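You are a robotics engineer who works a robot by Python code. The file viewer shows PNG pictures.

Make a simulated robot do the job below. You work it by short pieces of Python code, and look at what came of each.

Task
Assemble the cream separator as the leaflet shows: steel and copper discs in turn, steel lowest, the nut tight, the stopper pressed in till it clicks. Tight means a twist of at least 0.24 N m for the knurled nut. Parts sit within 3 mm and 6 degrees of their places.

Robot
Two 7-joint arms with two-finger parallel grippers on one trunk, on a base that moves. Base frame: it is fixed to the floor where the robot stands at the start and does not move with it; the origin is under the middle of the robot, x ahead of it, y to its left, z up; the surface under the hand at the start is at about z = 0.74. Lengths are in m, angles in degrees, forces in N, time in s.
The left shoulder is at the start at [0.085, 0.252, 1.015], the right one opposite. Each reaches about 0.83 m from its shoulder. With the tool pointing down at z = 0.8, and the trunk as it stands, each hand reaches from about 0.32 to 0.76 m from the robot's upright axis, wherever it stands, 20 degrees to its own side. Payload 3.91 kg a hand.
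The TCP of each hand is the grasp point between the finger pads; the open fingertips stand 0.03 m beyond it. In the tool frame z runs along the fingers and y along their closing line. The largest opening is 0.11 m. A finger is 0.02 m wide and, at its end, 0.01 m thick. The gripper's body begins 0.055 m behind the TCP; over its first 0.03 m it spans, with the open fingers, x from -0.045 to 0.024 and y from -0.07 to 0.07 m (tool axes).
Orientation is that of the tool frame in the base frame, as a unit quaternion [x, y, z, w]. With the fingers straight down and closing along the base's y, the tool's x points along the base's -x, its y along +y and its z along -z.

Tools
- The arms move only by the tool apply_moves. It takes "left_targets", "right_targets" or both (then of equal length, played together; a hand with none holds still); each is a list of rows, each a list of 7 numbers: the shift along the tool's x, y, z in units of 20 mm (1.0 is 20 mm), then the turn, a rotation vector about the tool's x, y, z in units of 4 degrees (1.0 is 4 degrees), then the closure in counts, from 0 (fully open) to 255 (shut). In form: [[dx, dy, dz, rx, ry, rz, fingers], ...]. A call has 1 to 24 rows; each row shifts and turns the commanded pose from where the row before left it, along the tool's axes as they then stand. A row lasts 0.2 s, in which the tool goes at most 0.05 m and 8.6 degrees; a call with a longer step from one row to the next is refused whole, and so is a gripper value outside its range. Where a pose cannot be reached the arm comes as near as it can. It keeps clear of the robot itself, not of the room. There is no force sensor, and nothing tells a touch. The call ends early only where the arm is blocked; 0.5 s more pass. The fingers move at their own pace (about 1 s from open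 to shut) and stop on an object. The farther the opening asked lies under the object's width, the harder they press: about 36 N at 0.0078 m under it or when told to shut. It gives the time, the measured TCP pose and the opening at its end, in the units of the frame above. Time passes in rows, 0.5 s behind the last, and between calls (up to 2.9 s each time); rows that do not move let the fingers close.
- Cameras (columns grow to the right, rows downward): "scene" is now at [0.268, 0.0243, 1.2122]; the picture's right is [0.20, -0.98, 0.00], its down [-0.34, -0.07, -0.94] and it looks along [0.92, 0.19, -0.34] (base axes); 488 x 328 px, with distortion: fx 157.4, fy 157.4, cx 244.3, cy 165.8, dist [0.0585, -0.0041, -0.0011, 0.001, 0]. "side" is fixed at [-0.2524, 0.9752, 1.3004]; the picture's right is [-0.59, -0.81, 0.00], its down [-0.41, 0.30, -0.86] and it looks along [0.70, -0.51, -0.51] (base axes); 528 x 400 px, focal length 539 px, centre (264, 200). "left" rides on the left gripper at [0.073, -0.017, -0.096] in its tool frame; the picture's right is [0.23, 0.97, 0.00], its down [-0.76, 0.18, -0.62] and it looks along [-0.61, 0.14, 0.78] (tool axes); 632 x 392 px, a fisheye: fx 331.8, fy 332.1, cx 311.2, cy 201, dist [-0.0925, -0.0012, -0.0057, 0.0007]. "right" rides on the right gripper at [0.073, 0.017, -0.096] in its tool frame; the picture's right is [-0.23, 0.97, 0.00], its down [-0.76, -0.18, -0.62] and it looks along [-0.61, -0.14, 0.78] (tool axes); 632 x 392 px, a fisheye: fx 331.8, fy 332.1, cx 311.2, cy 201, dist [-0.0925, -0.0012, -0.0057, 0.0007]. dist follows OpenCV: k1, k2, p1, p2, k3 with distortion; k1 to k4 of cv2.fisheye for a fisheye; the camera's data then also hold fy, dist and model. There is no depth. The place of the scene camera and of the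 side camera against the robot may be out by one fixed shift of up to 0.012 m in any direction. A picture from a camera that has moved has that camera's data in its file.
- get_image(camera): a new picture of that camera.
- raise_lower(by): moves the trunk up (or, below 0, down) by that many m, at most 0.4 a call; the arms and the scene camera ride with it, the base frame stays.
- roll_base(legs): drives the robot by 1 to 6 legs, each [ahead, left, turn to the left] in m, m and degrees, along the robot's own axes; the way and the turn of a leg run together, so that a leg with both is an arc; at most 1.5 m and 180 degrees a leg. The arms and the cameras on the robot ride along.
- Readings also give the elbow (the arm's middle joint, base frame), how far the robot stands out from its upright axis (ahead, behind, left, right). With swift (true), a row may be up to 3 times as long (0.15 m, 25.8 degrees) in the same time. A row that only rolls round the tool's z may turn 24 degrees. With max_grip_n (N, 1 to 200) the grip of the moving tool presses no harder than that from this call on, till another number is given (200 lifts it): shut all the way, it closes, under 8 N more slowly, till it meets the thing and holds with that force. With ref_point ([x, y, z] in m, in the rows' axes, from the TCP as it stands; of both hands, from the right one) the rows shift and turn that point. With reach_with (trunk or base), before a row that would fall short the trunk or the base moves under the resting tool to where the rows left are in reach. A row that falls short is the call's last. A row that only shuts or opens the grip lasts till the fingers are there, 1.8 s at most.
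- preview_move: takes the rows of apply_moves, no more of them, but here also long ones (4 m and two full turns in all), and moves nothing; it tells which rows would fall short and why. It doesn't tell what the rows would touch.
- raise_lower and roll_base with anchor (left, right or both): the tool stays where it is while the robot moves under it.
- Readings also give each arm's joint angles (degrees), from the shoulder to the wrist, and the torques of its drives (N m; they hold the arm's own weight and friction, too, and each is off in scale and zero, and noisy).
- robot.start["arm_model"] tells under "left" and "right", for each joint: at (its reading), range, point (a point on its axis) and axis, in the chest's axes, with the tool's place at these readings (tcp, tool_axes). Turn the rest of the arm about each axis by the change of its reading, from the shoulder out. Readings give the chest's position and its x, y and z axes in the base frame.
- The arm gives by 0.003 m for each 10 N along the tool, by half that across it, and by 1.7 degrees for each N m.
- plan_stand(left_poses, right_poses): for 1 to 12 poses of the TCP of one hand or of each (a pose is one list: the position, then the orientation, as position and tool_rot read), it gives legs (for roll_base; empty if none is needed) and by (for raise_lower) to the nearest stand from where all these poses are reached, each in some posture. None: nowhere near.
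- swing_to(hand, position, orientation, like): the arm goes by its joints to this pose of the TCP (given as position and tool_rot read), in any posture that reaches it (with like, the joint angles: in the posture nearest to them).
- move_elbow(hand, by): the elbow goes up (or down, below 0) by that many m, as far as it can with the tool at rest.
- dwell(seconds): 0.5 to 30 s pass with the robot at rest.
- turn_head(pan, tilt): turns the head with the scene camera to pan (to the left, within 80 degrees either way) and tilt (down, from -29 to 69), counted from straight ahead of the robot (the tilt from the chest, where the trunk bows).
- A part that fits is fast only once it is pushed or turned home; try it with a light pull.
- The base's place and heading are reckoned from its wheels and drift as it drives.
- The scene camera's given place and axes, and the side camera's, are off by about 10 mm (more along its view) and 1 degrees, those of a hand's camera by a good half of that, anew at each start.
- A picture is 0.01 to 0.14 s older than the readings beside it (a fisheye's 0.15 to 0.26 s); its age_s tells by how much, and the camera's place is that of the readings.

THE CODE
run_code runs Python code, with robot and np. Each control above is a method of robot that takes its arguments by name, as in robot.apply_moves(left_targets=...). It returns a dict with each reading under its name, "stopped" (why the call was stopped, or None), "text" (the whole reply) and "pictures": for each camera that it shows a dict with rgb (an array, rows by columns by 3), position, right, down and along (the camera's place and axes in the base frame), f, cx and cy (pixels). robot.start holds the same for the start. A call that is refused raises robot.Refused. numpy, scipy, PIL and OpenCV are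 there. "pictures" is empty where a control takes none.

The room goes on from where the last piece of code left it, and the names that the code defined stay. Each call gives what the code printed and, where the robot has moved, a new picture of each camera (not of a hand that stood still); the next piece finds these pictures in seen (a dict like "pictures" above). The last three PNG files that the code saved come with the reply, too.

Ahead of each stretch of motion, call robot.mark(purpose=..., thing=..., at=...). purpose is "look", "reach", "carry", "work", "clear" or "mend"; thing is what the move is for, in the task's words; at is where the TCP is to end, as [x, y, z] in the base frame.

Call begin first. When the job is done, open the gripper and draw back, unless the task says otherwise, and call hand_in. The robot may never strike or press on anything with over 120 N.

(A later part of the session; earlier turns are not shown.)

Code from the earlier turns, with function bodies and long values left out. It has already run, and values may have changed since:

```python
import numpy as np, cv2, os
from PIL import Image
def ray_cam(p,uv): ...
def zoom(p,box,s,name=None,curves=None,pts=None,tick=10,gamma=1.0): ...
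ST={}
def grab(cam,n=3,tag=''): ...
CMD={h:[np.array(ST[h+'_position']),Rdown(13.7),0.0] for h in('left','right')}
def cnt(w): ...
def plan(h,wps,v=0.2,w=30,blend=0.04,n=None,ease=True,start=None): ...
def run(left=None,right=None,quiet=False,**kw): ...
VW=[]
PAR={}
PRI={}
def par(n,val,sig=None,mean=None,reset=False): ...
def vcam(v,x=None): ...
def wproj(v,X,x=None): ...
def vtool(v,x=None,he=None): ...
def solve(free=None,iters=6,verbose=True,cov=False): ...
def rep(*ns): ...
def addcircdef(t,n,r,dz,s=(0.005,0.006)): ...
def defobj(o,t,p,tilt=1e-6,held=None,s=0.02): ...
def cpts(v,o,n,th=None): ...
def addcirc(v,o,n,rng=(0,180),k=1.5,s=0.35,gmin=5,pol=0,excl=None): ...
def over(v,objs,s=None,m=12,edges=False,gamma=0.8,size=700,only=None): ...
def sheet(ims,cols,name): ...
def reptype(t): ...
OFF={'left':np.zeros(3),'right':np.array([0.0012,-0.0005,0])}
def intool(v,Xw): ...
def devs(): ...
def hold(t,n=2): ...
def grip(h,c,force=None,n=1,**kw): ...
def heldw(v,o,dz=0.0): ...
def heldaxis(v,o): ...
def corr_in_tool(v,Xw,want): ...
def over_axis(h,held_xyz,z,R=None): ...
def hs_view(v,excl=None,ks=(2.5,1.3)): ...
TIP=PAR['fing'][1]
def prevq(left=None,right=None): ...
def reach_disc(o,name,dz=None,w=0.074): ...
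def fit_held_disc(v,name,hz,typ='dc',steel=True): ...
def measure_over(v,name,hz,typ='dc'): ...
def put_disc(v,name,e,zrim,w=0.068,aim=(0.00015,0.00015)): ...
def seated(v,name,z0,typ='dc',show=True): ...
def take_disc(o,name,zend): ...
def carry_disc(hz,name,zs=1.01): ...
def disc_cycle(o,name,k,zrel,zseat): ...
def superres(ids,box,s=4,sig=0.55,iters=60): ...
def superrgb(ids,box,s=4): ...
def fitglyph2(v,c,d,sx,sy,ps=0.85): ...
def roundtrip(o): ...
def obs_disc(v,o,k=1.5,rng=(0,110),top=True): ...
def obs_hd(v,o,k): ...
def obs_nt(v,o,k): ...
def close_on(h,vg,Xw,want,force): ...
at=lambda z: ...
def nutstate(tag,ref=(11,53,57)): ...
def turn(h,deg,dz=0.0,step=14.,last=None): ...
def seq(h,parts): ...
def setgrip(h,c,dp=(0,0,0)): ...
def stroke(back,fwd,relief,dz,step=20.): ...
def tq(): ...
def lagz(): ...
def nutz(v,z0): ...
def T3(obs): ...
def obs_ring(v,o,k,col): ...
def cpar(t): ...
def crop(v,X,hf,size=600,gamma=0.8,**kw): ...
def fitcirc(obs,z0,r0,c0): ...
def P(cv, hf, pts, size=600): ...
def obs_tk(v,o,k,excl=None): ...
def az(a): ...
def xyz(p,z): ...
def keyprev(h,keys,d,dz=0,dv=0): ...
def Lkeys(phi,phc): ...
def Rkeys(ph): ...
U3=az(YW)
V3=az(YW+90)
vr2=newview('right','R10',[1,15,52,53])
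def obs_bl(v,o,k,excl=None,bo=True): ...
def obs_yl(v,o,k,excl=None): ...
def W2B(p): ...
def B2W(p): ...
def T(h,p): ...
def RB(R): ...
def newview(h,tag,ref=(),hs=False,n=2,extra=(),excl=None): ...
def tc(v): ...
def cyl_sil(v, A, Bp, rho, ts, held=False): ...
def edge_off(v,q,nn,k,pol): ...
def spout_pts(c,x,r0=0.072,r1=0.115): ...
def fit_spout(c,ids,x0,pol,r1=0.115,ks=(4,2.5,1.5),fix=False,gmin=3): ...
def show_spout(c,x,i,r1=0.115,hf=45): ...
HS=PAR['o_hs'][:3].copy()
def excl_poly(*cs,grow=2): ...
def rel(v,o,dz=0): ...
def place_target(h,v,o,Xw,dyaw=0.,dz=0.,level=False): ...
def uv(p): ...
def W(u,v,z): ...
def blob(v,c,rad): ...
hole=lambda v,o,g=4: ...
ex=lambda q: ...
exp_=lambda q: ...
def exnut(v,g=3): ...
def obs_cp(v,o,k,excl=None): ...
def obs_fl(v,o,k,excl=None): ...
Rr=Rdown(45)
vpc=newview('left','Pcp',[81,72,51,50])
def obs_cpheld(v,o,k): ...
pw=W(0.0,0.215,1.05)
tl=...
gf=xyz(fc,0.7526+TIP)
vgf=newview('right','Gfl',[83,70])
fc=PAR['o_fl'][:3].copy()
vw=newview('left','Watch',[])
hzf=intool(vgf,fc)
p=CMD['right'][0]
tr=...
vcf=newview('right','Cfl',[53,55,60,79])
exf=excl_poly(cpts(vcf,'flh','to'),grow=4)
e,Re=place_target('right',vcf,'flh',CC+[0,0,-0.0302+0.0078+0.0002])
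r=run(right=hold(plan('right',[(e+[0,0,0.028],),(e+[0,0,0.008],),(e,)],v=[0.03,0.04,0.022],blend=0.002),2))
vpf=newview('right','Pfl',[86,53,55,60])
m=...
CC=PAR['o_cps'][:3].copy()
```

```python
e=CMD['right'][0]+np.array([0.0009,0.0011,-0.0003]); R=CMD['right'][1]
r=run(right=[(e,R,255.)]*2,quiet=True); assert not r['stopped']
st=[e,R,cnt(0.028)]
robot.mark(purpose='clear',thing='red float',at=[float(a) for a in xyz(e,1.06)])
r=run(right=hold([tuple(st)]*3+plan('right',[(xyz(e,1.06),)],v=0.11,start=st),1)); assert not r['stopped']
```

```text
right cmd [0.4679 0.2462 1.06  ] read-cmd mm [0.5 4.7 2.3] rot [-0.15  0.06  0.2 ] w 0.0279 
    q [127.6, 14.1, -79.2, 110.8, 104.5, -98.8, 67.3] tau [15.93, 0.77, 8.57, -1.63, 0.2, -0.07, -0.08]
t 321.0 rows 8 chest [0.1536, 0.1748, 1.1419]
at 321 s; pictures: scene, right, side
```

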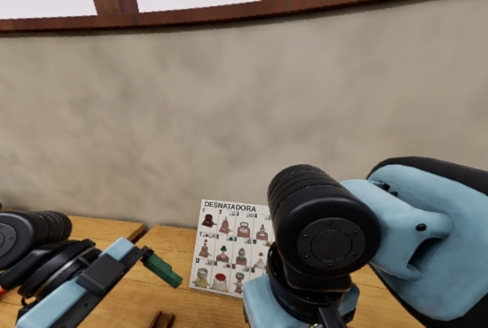

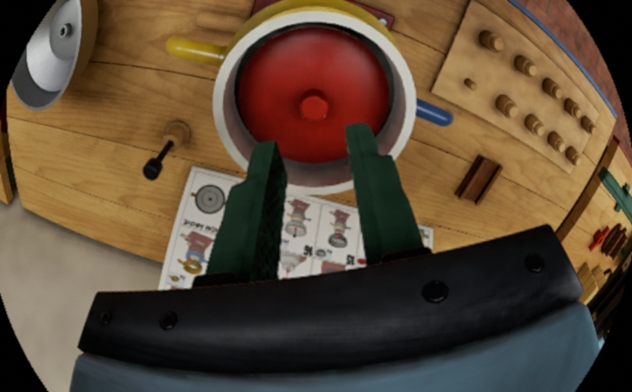

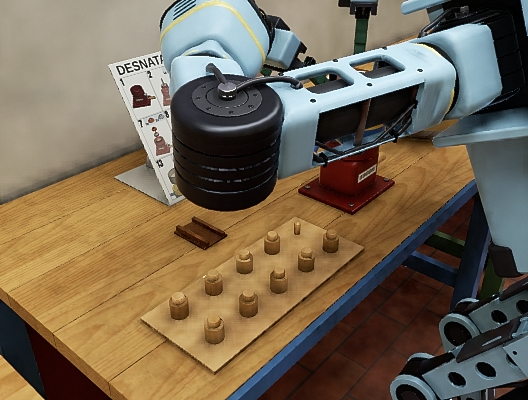

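```python
vaf=newview('right','Afl',[86,87,53,55])
defobj('fls','fl',CC+[0,0,-0.0224],s=0.003); PRI['o_fls'][1][2]=0.001
for k in(4,2.5,1.3):
    m=[addcirc(vaf,'cps','to',(35,180),k,pol=(-0.2,-0.5,-1),gmin=6),addcirc(vaf,'cps','ti',(0,75),k,pol=1,gmin=6),addcirc(vaf,'fls','to',(0,180),k,pol=(-0.3,1,1),gmin=3),addcirc(vaf,'fls','kt',(0,60),k,pol=(-1,-0.3,-0.3),gmin=3)]
    solve(free=['o_cps','v85','v86','v87','v%d'%vaf['id'],'o_fls'],verbose=False)
print(m); rep('o_cps','o_fls'); tc(vaf); CC=PAR['o_cps'][:3].copy(); print('float vs cup',np.round((PAR['o_fls'][:3]-CC)*1000,1),'vs axis',np.round((PAR['o_fls'][:3]-HS)*1000,1))
sheet([over(vaf,['fls','cps'],size=900,m=10,only=['to','ti','kt'])],1,'a.png')
```

```text
view 88 Afl
matches [178, 150, 110, 78] tool [0.4672 0.2496 1.0597] true-cmd mm [ 0.2  4.2 -0.3] read-cmd [1.3 3.9 1.9] rot [-0.14  0.09  0.11]
[69, 51, 78, 8]
o_cps [466.56 249.15 983.86  -0.     0.  ] +- [0.08 0.11 0.11 0.   0.  ]
o_fls [467.43 249.23 961.14   0.    -0.  ] +- [0.13 0.16 0.33 0.   0.  ]
tool [0.4671 0.2494 1.0597] true-cmd mm [ 0.1  4.1 -0.3] read-cmd [1.3 3.9 1.9] rot [-0.12  0.06  0.12]
float vs cup [  0.9   0.1 -22.7] vs axis [-0.   1.2 86.8]
at 321 s; pictures: a.png
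```

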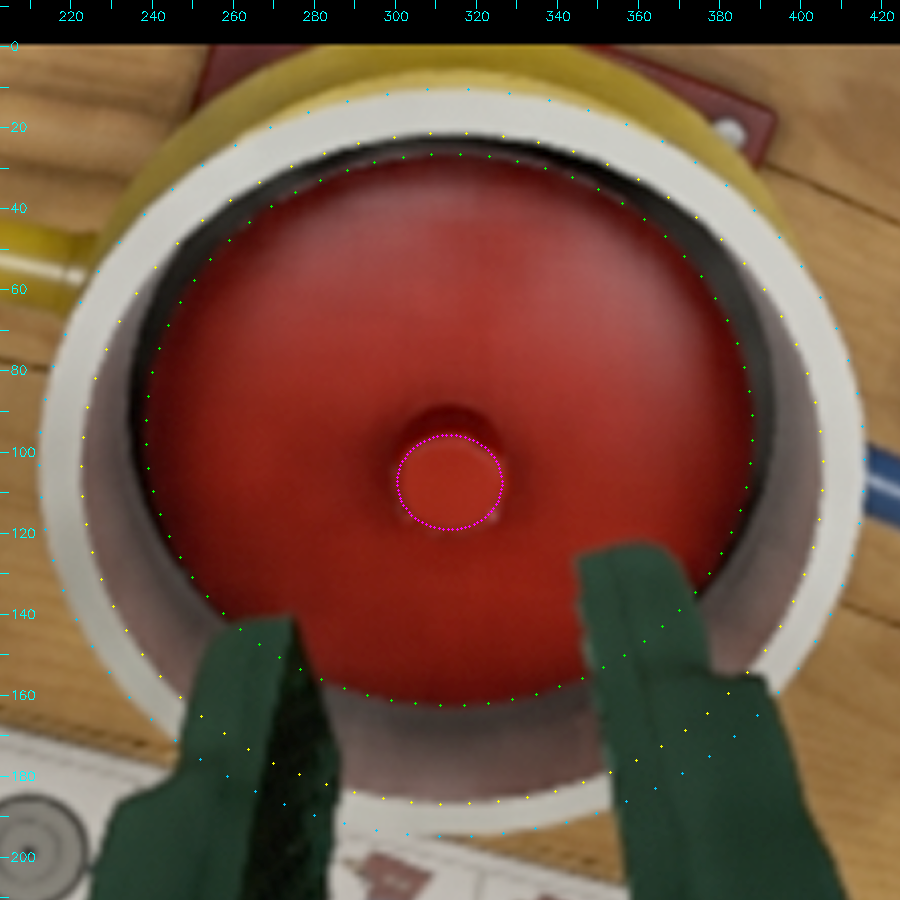

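```python
tkc=PAR['o_tk'][:3].copy(); OFF['right']=np.array([-0.0006,0.0015,0.0007])
gt=xyz(tkc,0.7496+0.0022+TIP); e=T('right',gt); p=CMD['right'][0]
robot.mark(purpose='reach',thing='steel tank',at=[float(a) for a in gt])
tr=hold(plan('right',[(xyz(p+(e-p)*0.45,1.055),),(xyz(e,0.95),RB(Rr),cnt(0.044)),(xyz(e,0.85),)],v=[0.22,0.22,0.13],blend=[0.08,0.04]),2)
prevq(right=tr); r=run(right=tr); assert not r['stopped']
vht=newview('right','Htk',[83,68,15,88])
sheet([over(vht,['tk'],size=900,only=['to','ti','kn','fl','bo','bi'])],1,'a.png')
```

```text
right cmd [ 0.5906 -0.1306  0.85  ] read-cmd mm [0.2 1.8 2.8] rot [-0.26  0.02 -0.41] w 0.0438 
    q [100.9, 79.1, -88.5, 119.2, 79.9, -78.9, 10.0] tau [9.78, 2.95, 8.19, 0.83, -0.07, 0.12, -0.02]
t 324.5 rows 17 chest [0.154, 0.1759, 1.1408]
view 89 Htk
matches [2, 2, 6, 0] tool [ 0.5892 -0.1288  0.851 ] true-cmd mm [0.1 2.9 1. ] read-cmd [0.6 2.4 1.9] rot [-0.22  0.02 -0.23]
at 325 s; pictures: scene, right, side, a.png
```

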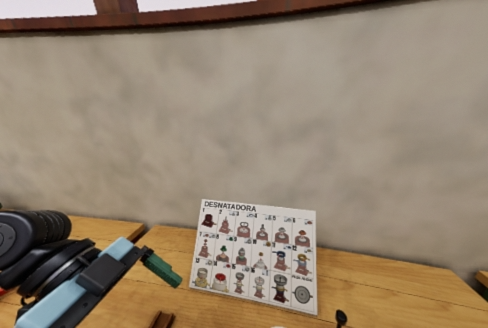

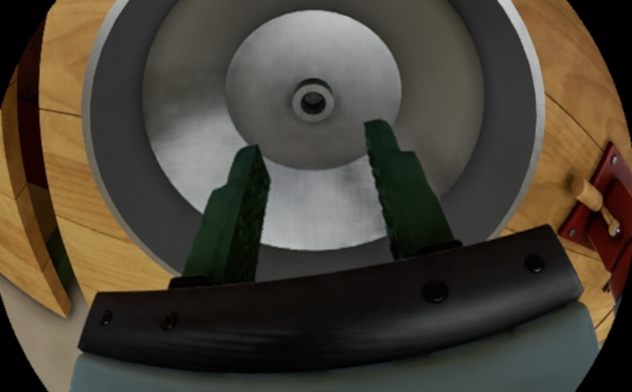

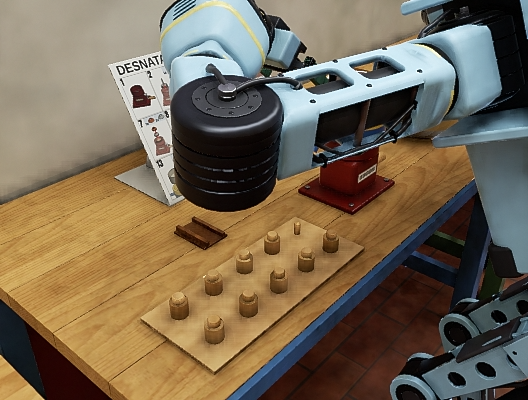

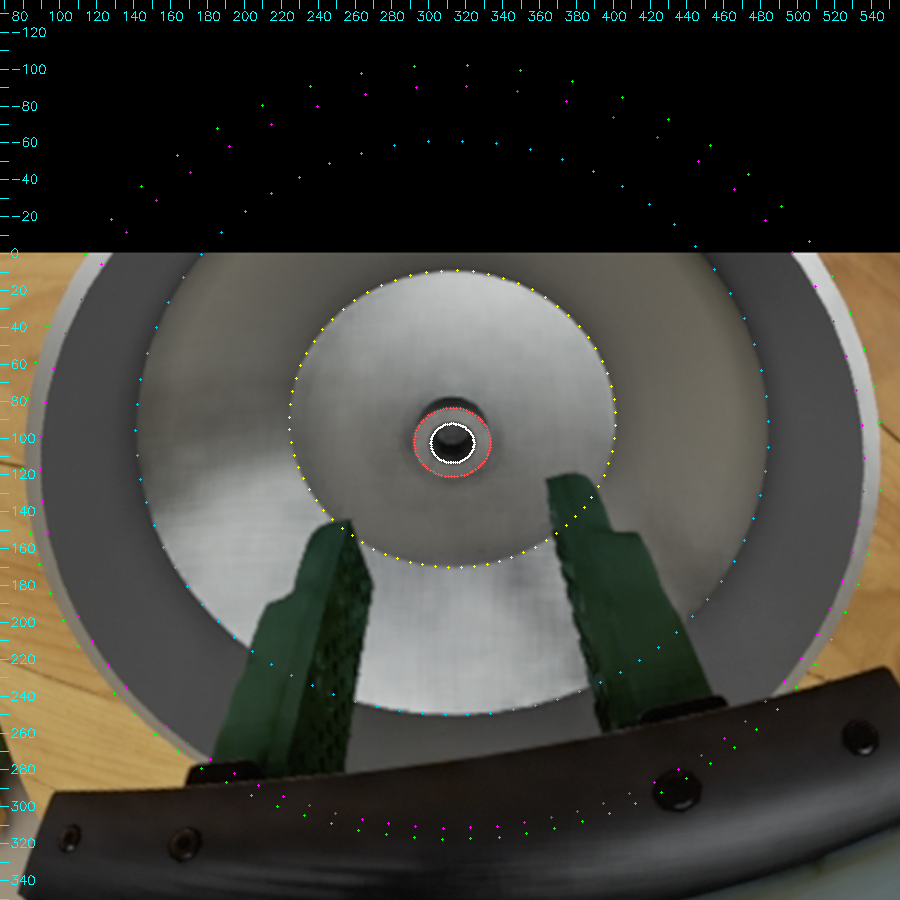

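```python
def obs_tk2(v,o,k):
    return [addcirc(v,o,'to',(0,180),k,pol=(0.2,-0.3,-1),gmin=6),addcirc(v,o,'ti',(0,180),k,pol=1,gmin=5),addcirc(v,o,'kn',(0,180),k,pol=-1,gmin=4),addcirc(v,o,'fl',(0,180),k,gmin=5),addcirc(v,o,'bi',(60,180),k,pol=1),addcirc(v,o,'bo',(0,55),k,pol=-1,gmin=4)]
addcircdef('tk','bb',0.012,-0.085)
for k in(3,2,1.3):
    m=obs_tk2(vht,'tk',k)+[addcirc(vht,'tk','bb',(0,50),k,pol=1,gmin=4),addcirc(vr2,'tk','bb',(0,60),k,pol=1,gmin=4),addcirc(VW[15],'tk','bb',(0,60),k,pol=1,gmin=4)]
    solve(free=['o_tk','v89']+cpar('tk'),verbose=False)
print(m); rep('o_tk'); reptype('tk'); tc(vht); tkc=PAR['o_tk'][:3].copy()
zf=tkc[2]+PAR['c_tk_fl'][1]; print('floor',zf,'boss foot',tkc[2]+PAR['c_tk_bb'][1])
pw_,_=vtool(vht); gt=xyz(tkc,max(zf,tkc[2]+PAR['c_tk_bb'][1])+0.0018+TIP); e=CMD['right'][0]+(gt-pw_); print(e-CMD['right'][0])
r=run(right=hold(plan('right',[(e+[0,0,0.035],),(e,)],v=[0.08,0.05],blend=0.002),2)); assert not r['stopped']
vgt=newview('right','Gtk',[])
for k in(5,3,2,1.3):
    m=obs_tk2(vgt,'tk',k); solve(free=['v%d'%vgt['id']],verbose=False)
solve(free=['o_tk','v89','v%d'%vgt['id']]+cpar('tk'),verbose=False); tkc=PAR['o_tk'][:3].copy()
print(m); tc(vgt); reptype('tk'); print('boss top in tool',intool(vgt,tkc+[0,0,PAR['c_tk_bo'][1]])*1000,'floor',intool(vgt,tkc+[0,0,PAR['c_tk_fl'][1]])*1000)
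Image.fromarray(zoom(vgt,(0,0,632,392),2.5,curves=[cpts(vgt,'tk',n) for n in('to','ti','kn','fl','bo','bi','bb')],tick=0,gamma=0.8)).save('a.png')
```

```text
[39, 50, 69, 102, 15, 12, 11, 5, 6]
o_tk [ 588.57 -130.21  834.64   -0.     -0.  ] +- [0.04 0.06 0.07 0.   0.  ]
c_tk_to [109.94  -0.  ] +- [0.06 0.  ]
c_tk_ti [103.95  -0.62] +- [0.16 0.17]
c_tk_kn [ 98.44 -48.54] +- [0.15 0.18]
c_tk_fl [ 56.07 -84.67] +- [0.08 0.15]
c_tk_bo [ 12.19 -70.15] +- [0.12 0.23]
c_tk_bi [  6.94 -69.9 ] +- [0.05 0.11]
c_tk_ko [106. -45.] +- [4.99 5.99]
c_tk_bb [ 12.12 -83.28] +- [0.15 0.4 ]
tool [ 0.589  -0.129   0.8513] true-cmd mm [-0.1  2.7  1.3] read-cmd [0.6 2.4 1.9] rot [-0.17  0.02 -0.24]
floor 0.7499625883772408 boss foot 0.7513568464110291
[-0.0004 -0.0013 -0.0678]
right cmd [ 0.5901 -0.1319  0.7822] read-cmd mm [-0.4  2.1  0.9] rot [-0.26  0.02 -0.41] w 0.0438 
    q [93.3, 75.9, -91.6, 114.6, 73.5, -70.2, 10.5] tau [10.5, 4.73, 8.01, 1.53, 0.05, 0.03, -0.06]
t 326.4 rows 9 chest [0.154, 0.1758, 1.1408]
view 90 Gtk
matches [] tool [ 0.5887 -0.1305  0.7829] true-cmd mm [0.  2.4 0.7] read-cmd [0.  2.4 0.7] rot [-0.2   0.01 -0.23]
[10, 14, 38, 81, 21, 18]
tool [ 0.5875 -0.1308  0.7839] true-cmd mm [-1.2  2.1  1.7] read-cmd [0.  2.4 0.7] rot [-0.21  0.01 -0.23]
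c_tk_to [109.92  -0.  ] +- [0.05 0.  ]
c_tk_ti [103.55  -0.15] +- [0.13 0.1 ]
c_tk_kn [ 98.4  -48.58] +- [0.13 0.16]
c_tk_fl [ 56.01 -84.58] +- [0.06 0.12]
c_tk_bo [ 12.1  -70.22] +- [0.1 0.2]
c_tk_bi [  7.06 -69.87] +- [0.04 0.09]
c_tk_ko [106. -45.] +- [4.99 5.99]
c_tk_bb [ 12.04 -83.34] +- [0.15 0.4 ]
boss top in tool [-1.2821 -0.3319 19.5437] floor [-1.3206 -0.2964 33.9109]
at 326 s; pictures: scene, right, side, a.png
```

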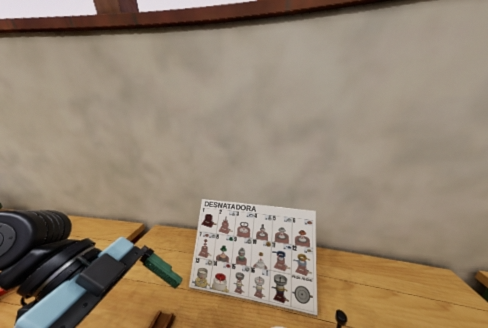

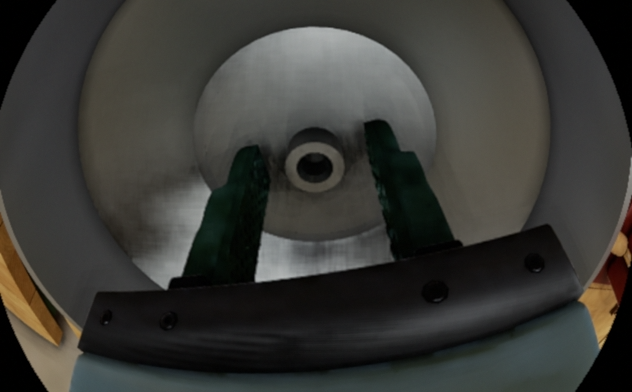

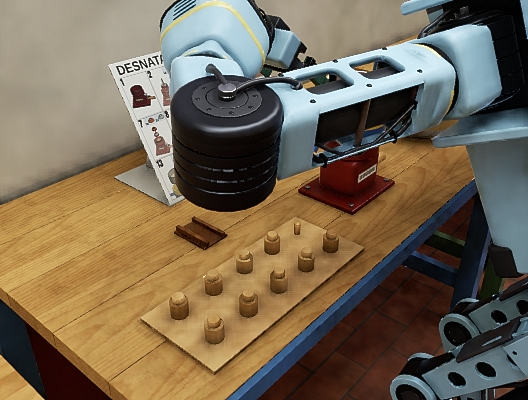

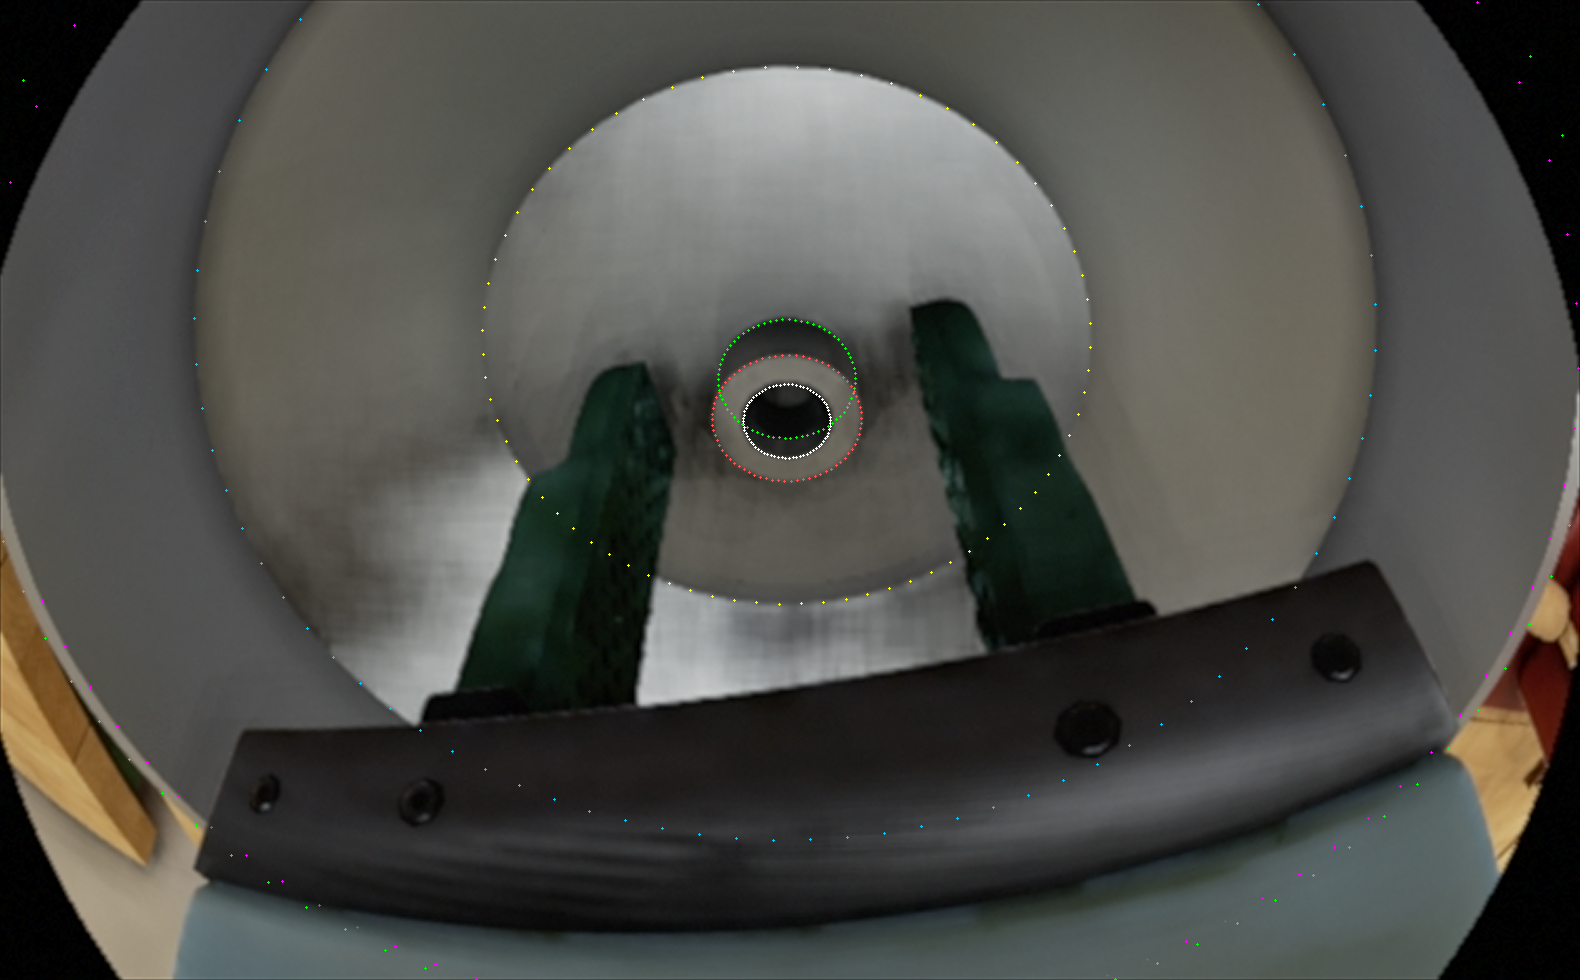

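```python
d=vtool(vgt)[1]@np.array([-0.001,-0.0002,0.002]); p=CMD['right'][0]+d; R=CMD['right'][1]
hzt=intool(vgt,tkc)-np.array([-0.001,-0.0002,0.002]); tau0=np.array(ST['right_joint torques'])
r=run(right=[(p,R,CMD['right'][2])]*2+[(p,R,255.)],max_grip_n=36); print('width',r['right_grip_width']); assert 0.019<r['right_grip_width']<0.026
robot.mark(purpose='carry',thing='steel tank',at=[float(a) for a in xyz(CC,1.02)])
r=run(right=hold(plan('right',[(p+[0,0,0.03],)],v=0.045),2)); assert not r['stopped']
vlt=newview('right','Ltk',[])
defobj('tkh','tk',hzt,tilt=0.05,held='right',s=0.003)
for k in(7,4,2,1.3):
    m=obs_tk2(vlt,'tkh',k); solve(free=['o_tkh'],verbose=False)
print(m,hzt*1000); rep('o_tkh'); print('axis',np.degrees(heldaxis(vlt,'tkh')[:2]))
Image.fromarray(zoom(vlt,(0,0,632,392),2,curves=[cpts(vlt,'tkh',n) for n in('to','ti','kn','fl','bo','bi','bb')],tick=0,gamma=0.8)).save('a.png')
```

```text
right cmd [ 0.591  -0.1313  0.7802] read-cmd mm [-0.4  2.5  1.4] rot [-0.26  0.02 -0.41] w 0.0234 
    q [93.1, 75.6, -91.6, 114.1, 73.5, -70.0, 10.5] tau [10.53, 4.78, 7.97, 1.78, 0.3, -0.05, -0.19]
t 327.9 rows 3 chest [0.154, 0.1758, 1.1408]
width 0.0234
right cmd [ 0.591  -0.1313  0.8102] read-cmd mm [-0.6  2.8  0.4] rot [-0.26  0.02 -0.41] w 0.0234 
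    q [95.3, 77.3, -89.1, 116.7, 76.0, -74.1, 10.2] tau [10.34, 3.92, 8.64, 1.09, -0.04, 0.14, -0.14]
t 329.4 rows 7 chest [0.1542, 0.1757, 1.1408]
view 91 Ltk
matches [] tool [ 0.5897 -0.1295  0.8111] true-cmd mm [0.2 2.9 0.9] read-cmd [0.2 2.9 0.9] rot [-0.23 -0.05 -0.31]
[6, 11, 39, 79, 22, 16] [ -0.0936  -0.3055 -52.6721]
o_tkh [  0.31  -0.07 -53.12  -2.12  -1.98] +- [0.15 0.08 0.05 0.79 1.88]
axis [-0.0489  0.0626]
at 329 s; pictures: scene, right, side, a.png
```

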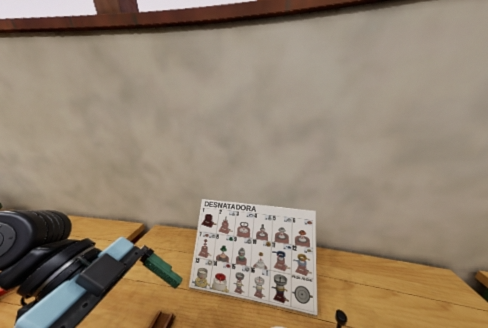

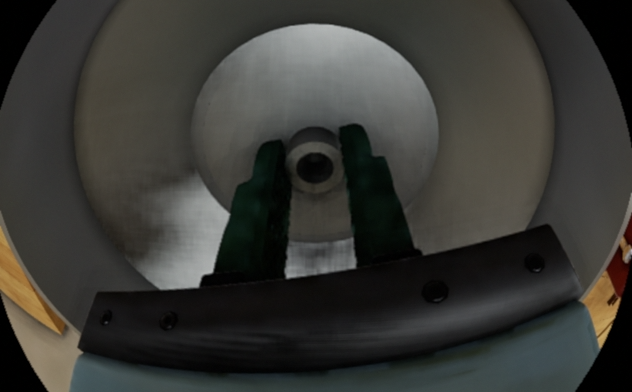

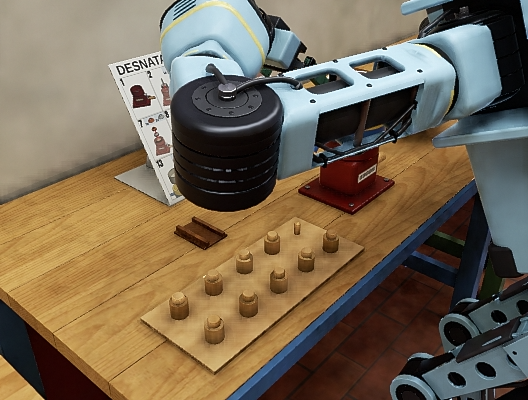

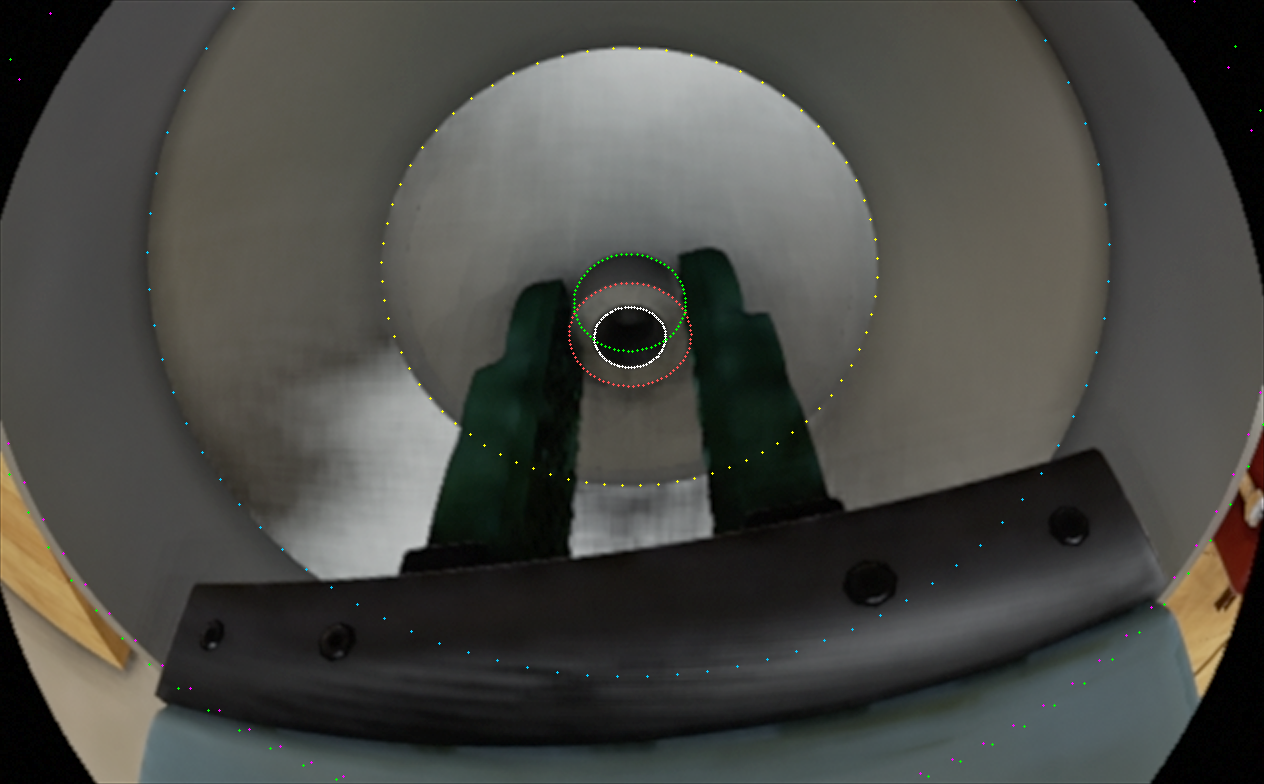

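```python
sc=grab('scene',1); print('head',uv(B2W(sc['position'])),'chest',uv(B2W(ST['chest position'])))
for i,px in((85,(111,100)),(85,(108,170)),(85,(100,35)),(81,(55,150)),(81,(50,30)),(81,(50,260))):
    o,Rc=vcam(VW[i]); d=ray_cam(VW[i],np.array(px,float))@Rc; o_=uv(o); d_=np.array([d@U3,d@V3,d[2]])
    print(i,px,np.round(d_,2),[np.round(o_+d_*(vv-o_[1])/d_[1],3) for vv in(0.0,-0.08)])
p=CMD['right'][0]; OFF['right']=np.array([0.0,0.0037,0.0])
hb=PAR['o_tkh'][:3]; e=T('right',xyz(CC+[0.0003,-0.0004,0],0.9839+0.008+0.0951+hb[2]))
tr=hold(plan('right',[(xyz(p,0.96),),(xyz(p+(e-p)*0.38,1.055),),(xyz(e,1.056),),(e,)],v=[0.14,0.17,0.16,0.05],blend=[0.05,0.06,0.012]),2)
print(len(tr)); prevq(right=tr)
for a in tr: print(np.round(uv(a[0]),3),end=' ')
```

```text
head [-0.1375  0.0275  1.3362] chest [-0.3225  0.0046  1.1408]
85 (111, 100) [-0.51 -0.83 -0.22] [array([-0.214,  0.   ,  0.962]), array([-0.262, -0.08 ,  0.94 ])]
85 (108, 170) [-0.48 -0.88 -0.02] [array([-0.192,  0.   ,  1.042]), array([-0.236, -0.08 ,  1.04 ])]
85 (100, 35) [-0.57 -0.72 -0.39] [array([-0.277,  0.   ,  0.87 ]), array([-0.341, -0.08 ,  0.826])]
81 (55, 150) [-0.64 -0.46 -0.61] [array([-0.171,  0.   ,  1.002]), array([-0.283, -0.08 ,  0.895])]
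81 (50, 30) [-0.72 -0.1  -0.68] [array([-0.608,  0.   ,  0.59 ]), array([-1.192, -0.08 ,  0.038])]
81 (50, 260) [-0.6  -0.69 -0.4 ] [array([-0.132,  0.   ,  1.058]), array([-0.202, -0.08 ,  1.011])]
23
[ 0.029 -0.398  0.824] [ 0.029 -0.398  0.852] [ 0.029 -0.398  0.88 ] [ 0.029 -0.398  0.907] [ 0.029 -0.395  0.935] [ 0.028 -0.383  0.961] [ 0.026 -0.359  0.985] [ 0.024 -0.33   1.003] [ 0.022 -0.302  1.021] [ 0.02  -0.272  1.037] [ 0.018 -0.241  1.048] [ 0.015 -0.21   1.054] [ 0.013 -0.178  1.055] [ 0.011 -0.147  1.055] [ 0.008 -0.115  1.056] [ 0.006 -0.083  1.056] [ 0.003 -0.052  1.056] [ 0.001 -0.02   1.056] [-0.    -0.003  1.049] [-0.    -0.002  1.039] [-0.    -0.002  1.034] [-0.    -0.002  1.034] [-0.    -0.002  1.034]
at 329 s; pictures: scene, side
```

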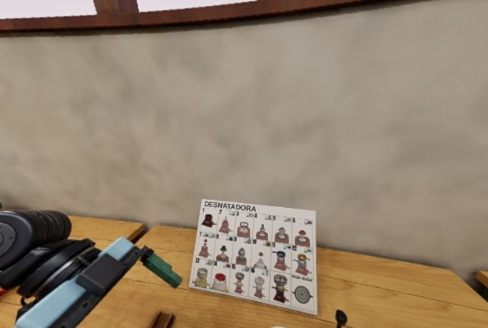

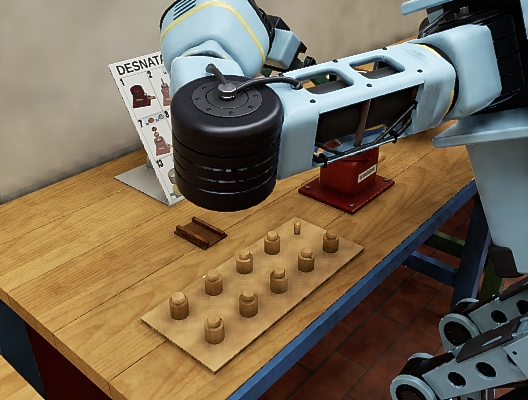

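```python
r=run(right=tr); assert not r['stopped']
vct=newview('right','Ctk',[])
defobj('tkh2','tk',PAR['o_tkh'][:3],tilt=0.05,held='right',s=0.003)
for k in(4,2,1.3):
    m=obs_tk2(vct,'tkh2',k); solve(free=['o_tkh2'],verbose=False)
print(m); rep('o_tkh','o_tkh2'); print('by readings: spigot',rel(vct,'tkh2',-0.092),'cup',np.round((CC-xyz(HS,0))*1000,1))
vw2=newview('left','Watch2',[])
PAR['v%d'%vw2['id']]=PAR['v85'].copy(); vw2['Rc0']=vw['Rc0']
defobj('tkw','tk',heldw(vct,'tkh2'),s=0.003)
Image.fromarray(zoom(vw2,(140,60,440,290),6,curves=[cpts(vw2,'tkw',n) for n in('to','ko','fl')]+[cpts(vw2,'cps','to'),cpts(vw2,'yls','to')],gamma=0.8)).save('a.png')
```

```text
right cmd [0.4677 0.2459 1.0339] read-cmd mm [0.2 4.2 0.1] rot [-0.26  0.02 -0.41] w 0.023 
    q [124.3, 14.7, -81.5, 112.9, 100.7, -96.8, 68.2] tau [16.59, 1.03, 10.19, -1.31, 0.19, 0.01, -0.1]
t 334.1 rows 23 chest [0.1533, 0.1751, 1.1441]
view 92 Ctk
matches [] tool [0.4671 0.2488 1.0339] true-cmd mm [0.2 3.8 0. ] read-cmd [0.2 3.8 0. ] rot [-0.12 -0.   -0.33]
[0, 11, 31, 72, 21, 10]
o_tkh [  0.31  -0.07 -53.12  -2.12  -1.98] +- [0.15 0.08 0.05 0.79 1.88]
o_tkh2 [  0.87   0.01 -53.06  -0.83  -9.38] +- [0.18 0.09 0.05 0.9  2.1 ]
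by readings: spigot (array([ -0.4,   0.8, 995. ]), array([-0.35, -0.29])) cup [ -0.9   1.1 983.9]
view 93 Watch2
matches [] tool [0.4146 0.458  1.0489] true-cmd mm [-3.1  2.8 -1.1] read-cmd [-3.1  2.8 -1.1] rot [-0.04 -0.37 -0.03]
at 334 s; pictures: scene, right, side, a.png
```

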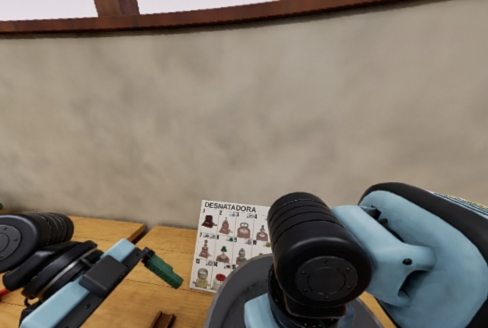

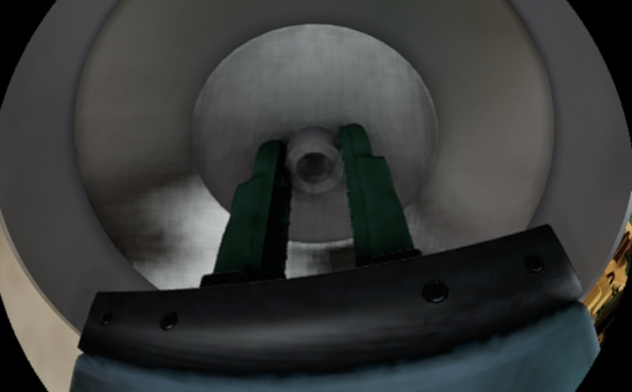

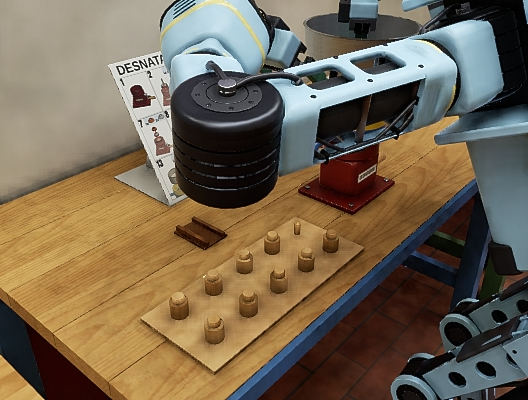

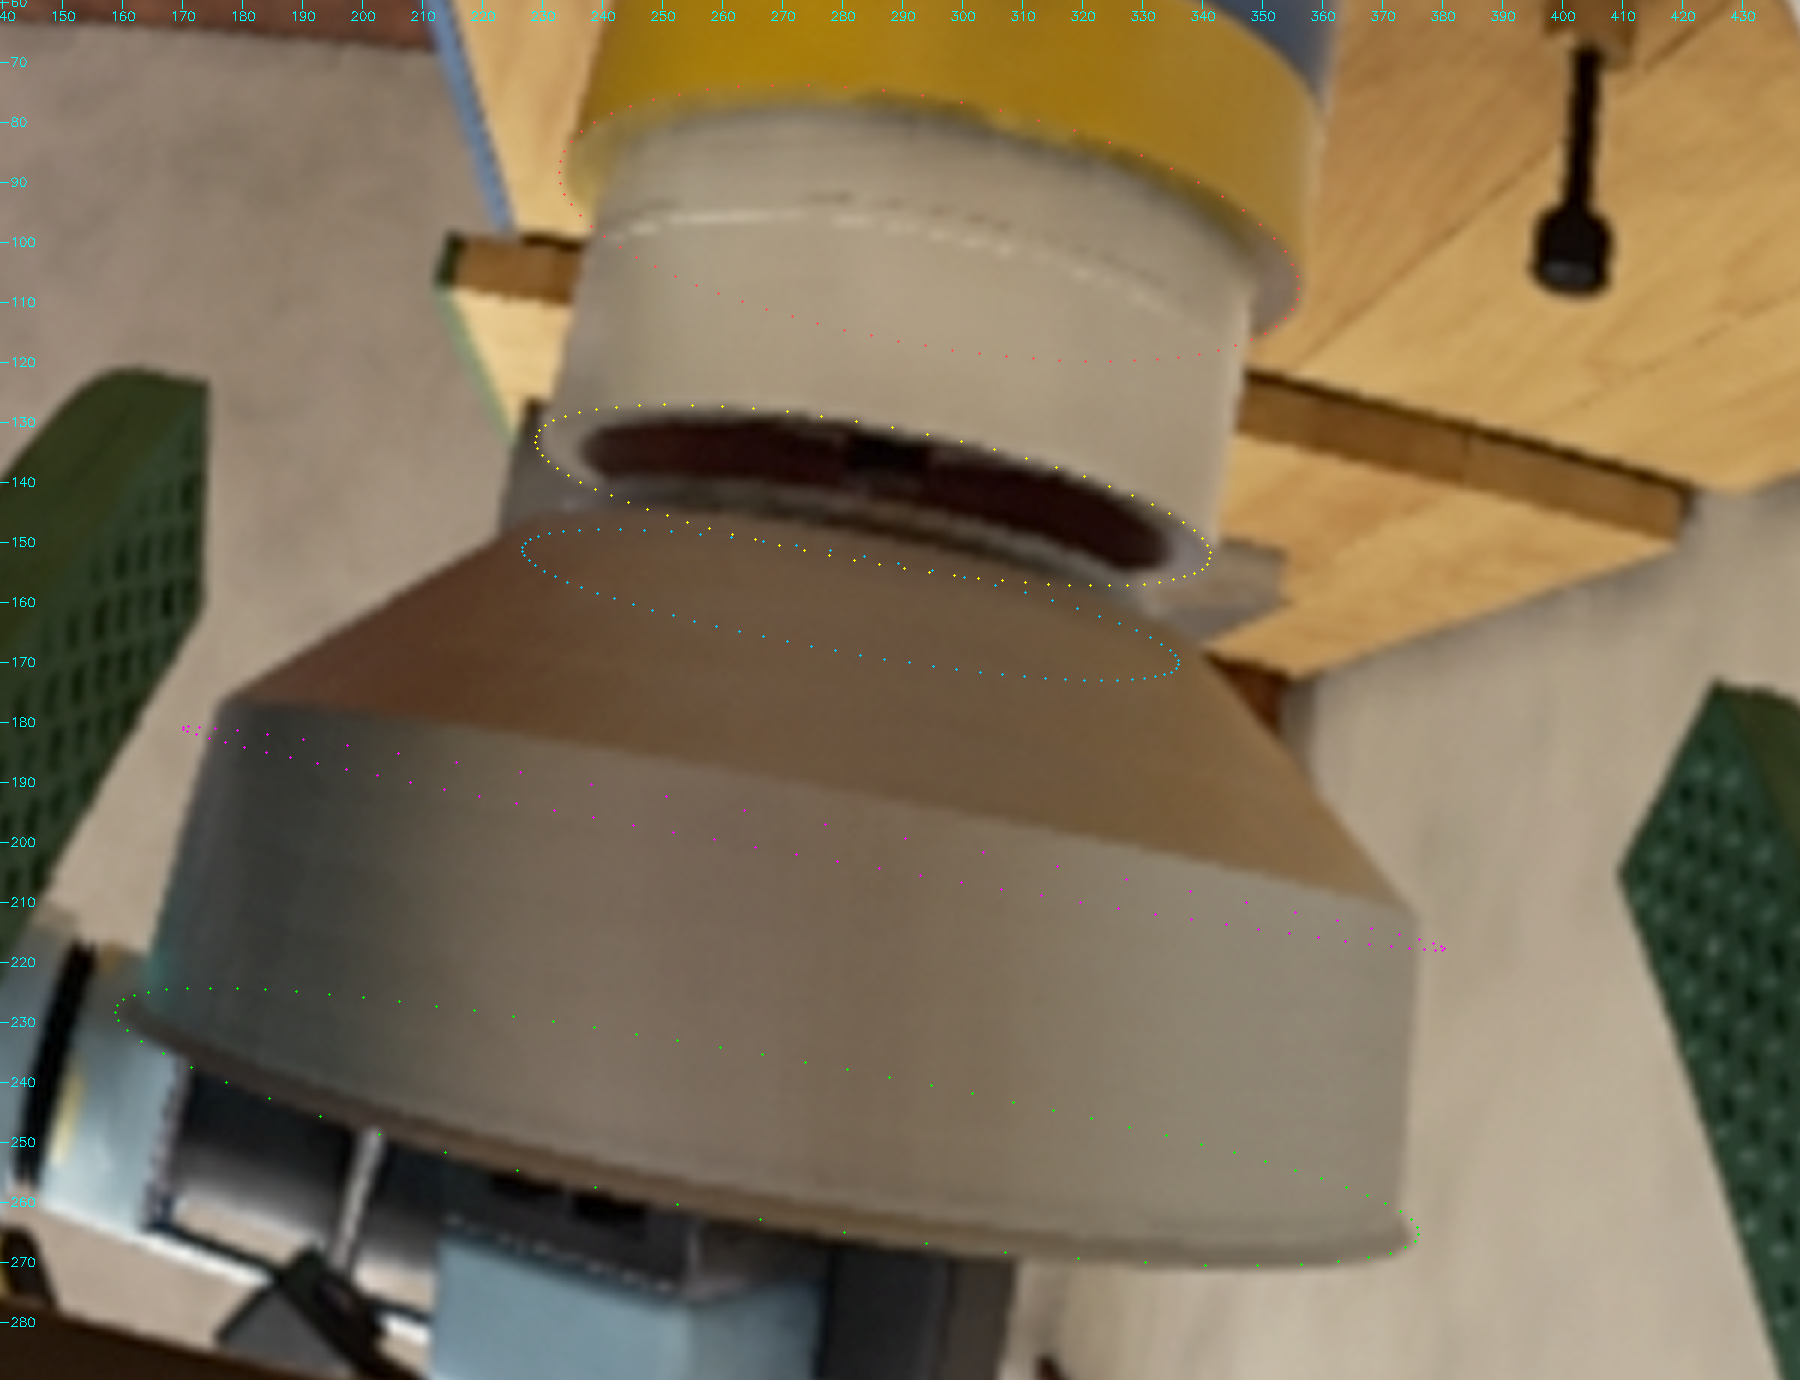

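```python
addcircdef('tk','ko',0.1015,-0.0505); addcircdef('tk','sb',0.058,-0.089); addcircdef('tk','sg',0.0495,-0.0951)
par('o_tkw',np.r_[heldw(vct,'tkh2'),0,0],np.array([0.0015,0.0015,0.0012,0.01,0.01]),reset=True)
def stack_obs(v,k): return [addcirc(v,'yls','bo',(0,65),k,pol=(-1,-0.6,0.8),gmin=6),addcirc(v,'bls','bo',(0,65),k,pol=(0.6,-0.5,-1),gmin=6),addcirc(v,'yls','to',(70,115),k,gmin=6)]
# the left camera has not moved: take its pose from the shift of the picture against the last one
a=cv2.cvtColor(vw['rgb'],cv2.COLOR_RGB2GRAY).astype(np.float32); b=cv2.cvtColor(vw2['rgb'],cv2.COLOR_RGB2GRAY).astype(np.float32)
def shift(a,b,box):
    x0,y0,x1,y1=box; M=np.eye(2,3,dtype=np.float32); _,M=cv2.findTransformECC(a[y0:y1,x0:x1],b[y0:y1,x0:x1],M,cv2.MOTION_TRANSLATION,(3,80,1e-5),None,3); return np.round(M[:,2],2)
print([shift(a,b,bx) for bx in((225,5,370,115),(440,30,600,200),(365,30,430,115))])
for k in(4,2.5,1.3):
    m=[addcirc(vw2,'tkw','to',(0,85),k,gmin=4),addcirc(vw2,'tkw','ko',(0,90),k,gmin=3),addcirc(vw2,'tkw','sb',(0,70),k,pol=-1,gmin=3),addcirc(vw2,'tkw','sg',(0,60),k,pol=-1,gmin=4)]
    solve(free=['o_tkw','c_tk_ko','c_tk_sb','c_tk_sg'],verbose=False)
print(m); rep('o_tkw','c_tk_ko','c_tk_sb','c_tk_sg'); print('tank-cup',np.round((PAR['o_tkw'][:3]-CC)*1000,1))
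# left and right outline of the upper wall against the cup's wall
def sil_x(v,c,z,r,pol,k=5):
    A=xyz(c,z[0]); Bp=xyz(c,z[1]); ts=np.linspace(0,1,12); out=[]
    o=vcam(v)[0]; dv=(o-A)[:2]; dist=np.linalg.norm(dv); a0=np.degrees(np.arctan2(dv[1],dv[0])); da=np.degrees(np.arccos(r/dist))
    for sg in(1,-1):
        X=A+ts[:,None]*(Bp-A)+r*az(a0+sg*da); q=wproj(v,X); q2=wproj(v,X+0.001*az(a0+sg*da)); nn=q2-q; sc_=np.linalg.norm(nn,axis=1,keepdims=True); nn/=sc_
        best=None
        for pl in pol:
            uv_,g=edge_off(v,q,nn,k,pl)
            if best is None or np.median(g)>best[0]: best=(np.median(g),np.median(np.sum((uv_-q)*nn,1)/sc_[:,0]))
        out.append(np.round(best,2))
    return out
pls=[(1,1,1),(-1,-1,-1)]
print('tank wall',sil_x(vw2,CC,(1.045,1.075),0.1035,pls),'cup wall',sil_x(vw2,CC,(0.955,0.978),0.0579,pls,3))
Image.fromarray(zoom(vw2,(140,100,400,290),7,curves=[cpts(vw2,'tkw',n) for n in('to','ko','sb','sg')]+[cpts(vw2,'cps','to')],gamma=0.7)).save('a.png')
```

```text
[array([0.95, 0.23], dtype=float32), array([0.31, 0.32], dtype=float32), array([ 0.47, -0.77], dtype=float32)]
[57, 50, 19, 21]
o_tkw [ 467.03  246.17 1087.14    7.84   -5.  ] +- [0.26 0.61 0.26 2.6  1.22]
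c_tk_ko [101.41 -50.24] +- [0.46 0.19]
c_tk_sb [ 62.4  -87.25] +- [1.77 0.43]
c_tk_sg [ 51.07 -94.85] +- [1.83 0.5 ]
tank-cup [  0.5  -3.  103.3]
tank wall [array([57.98,  0.27]), array([22.91, -0.41])] cup wall [array([38.41, -0.85]), array([ 8.48, -1.64])]
at 334 s; pictures: a.png
```

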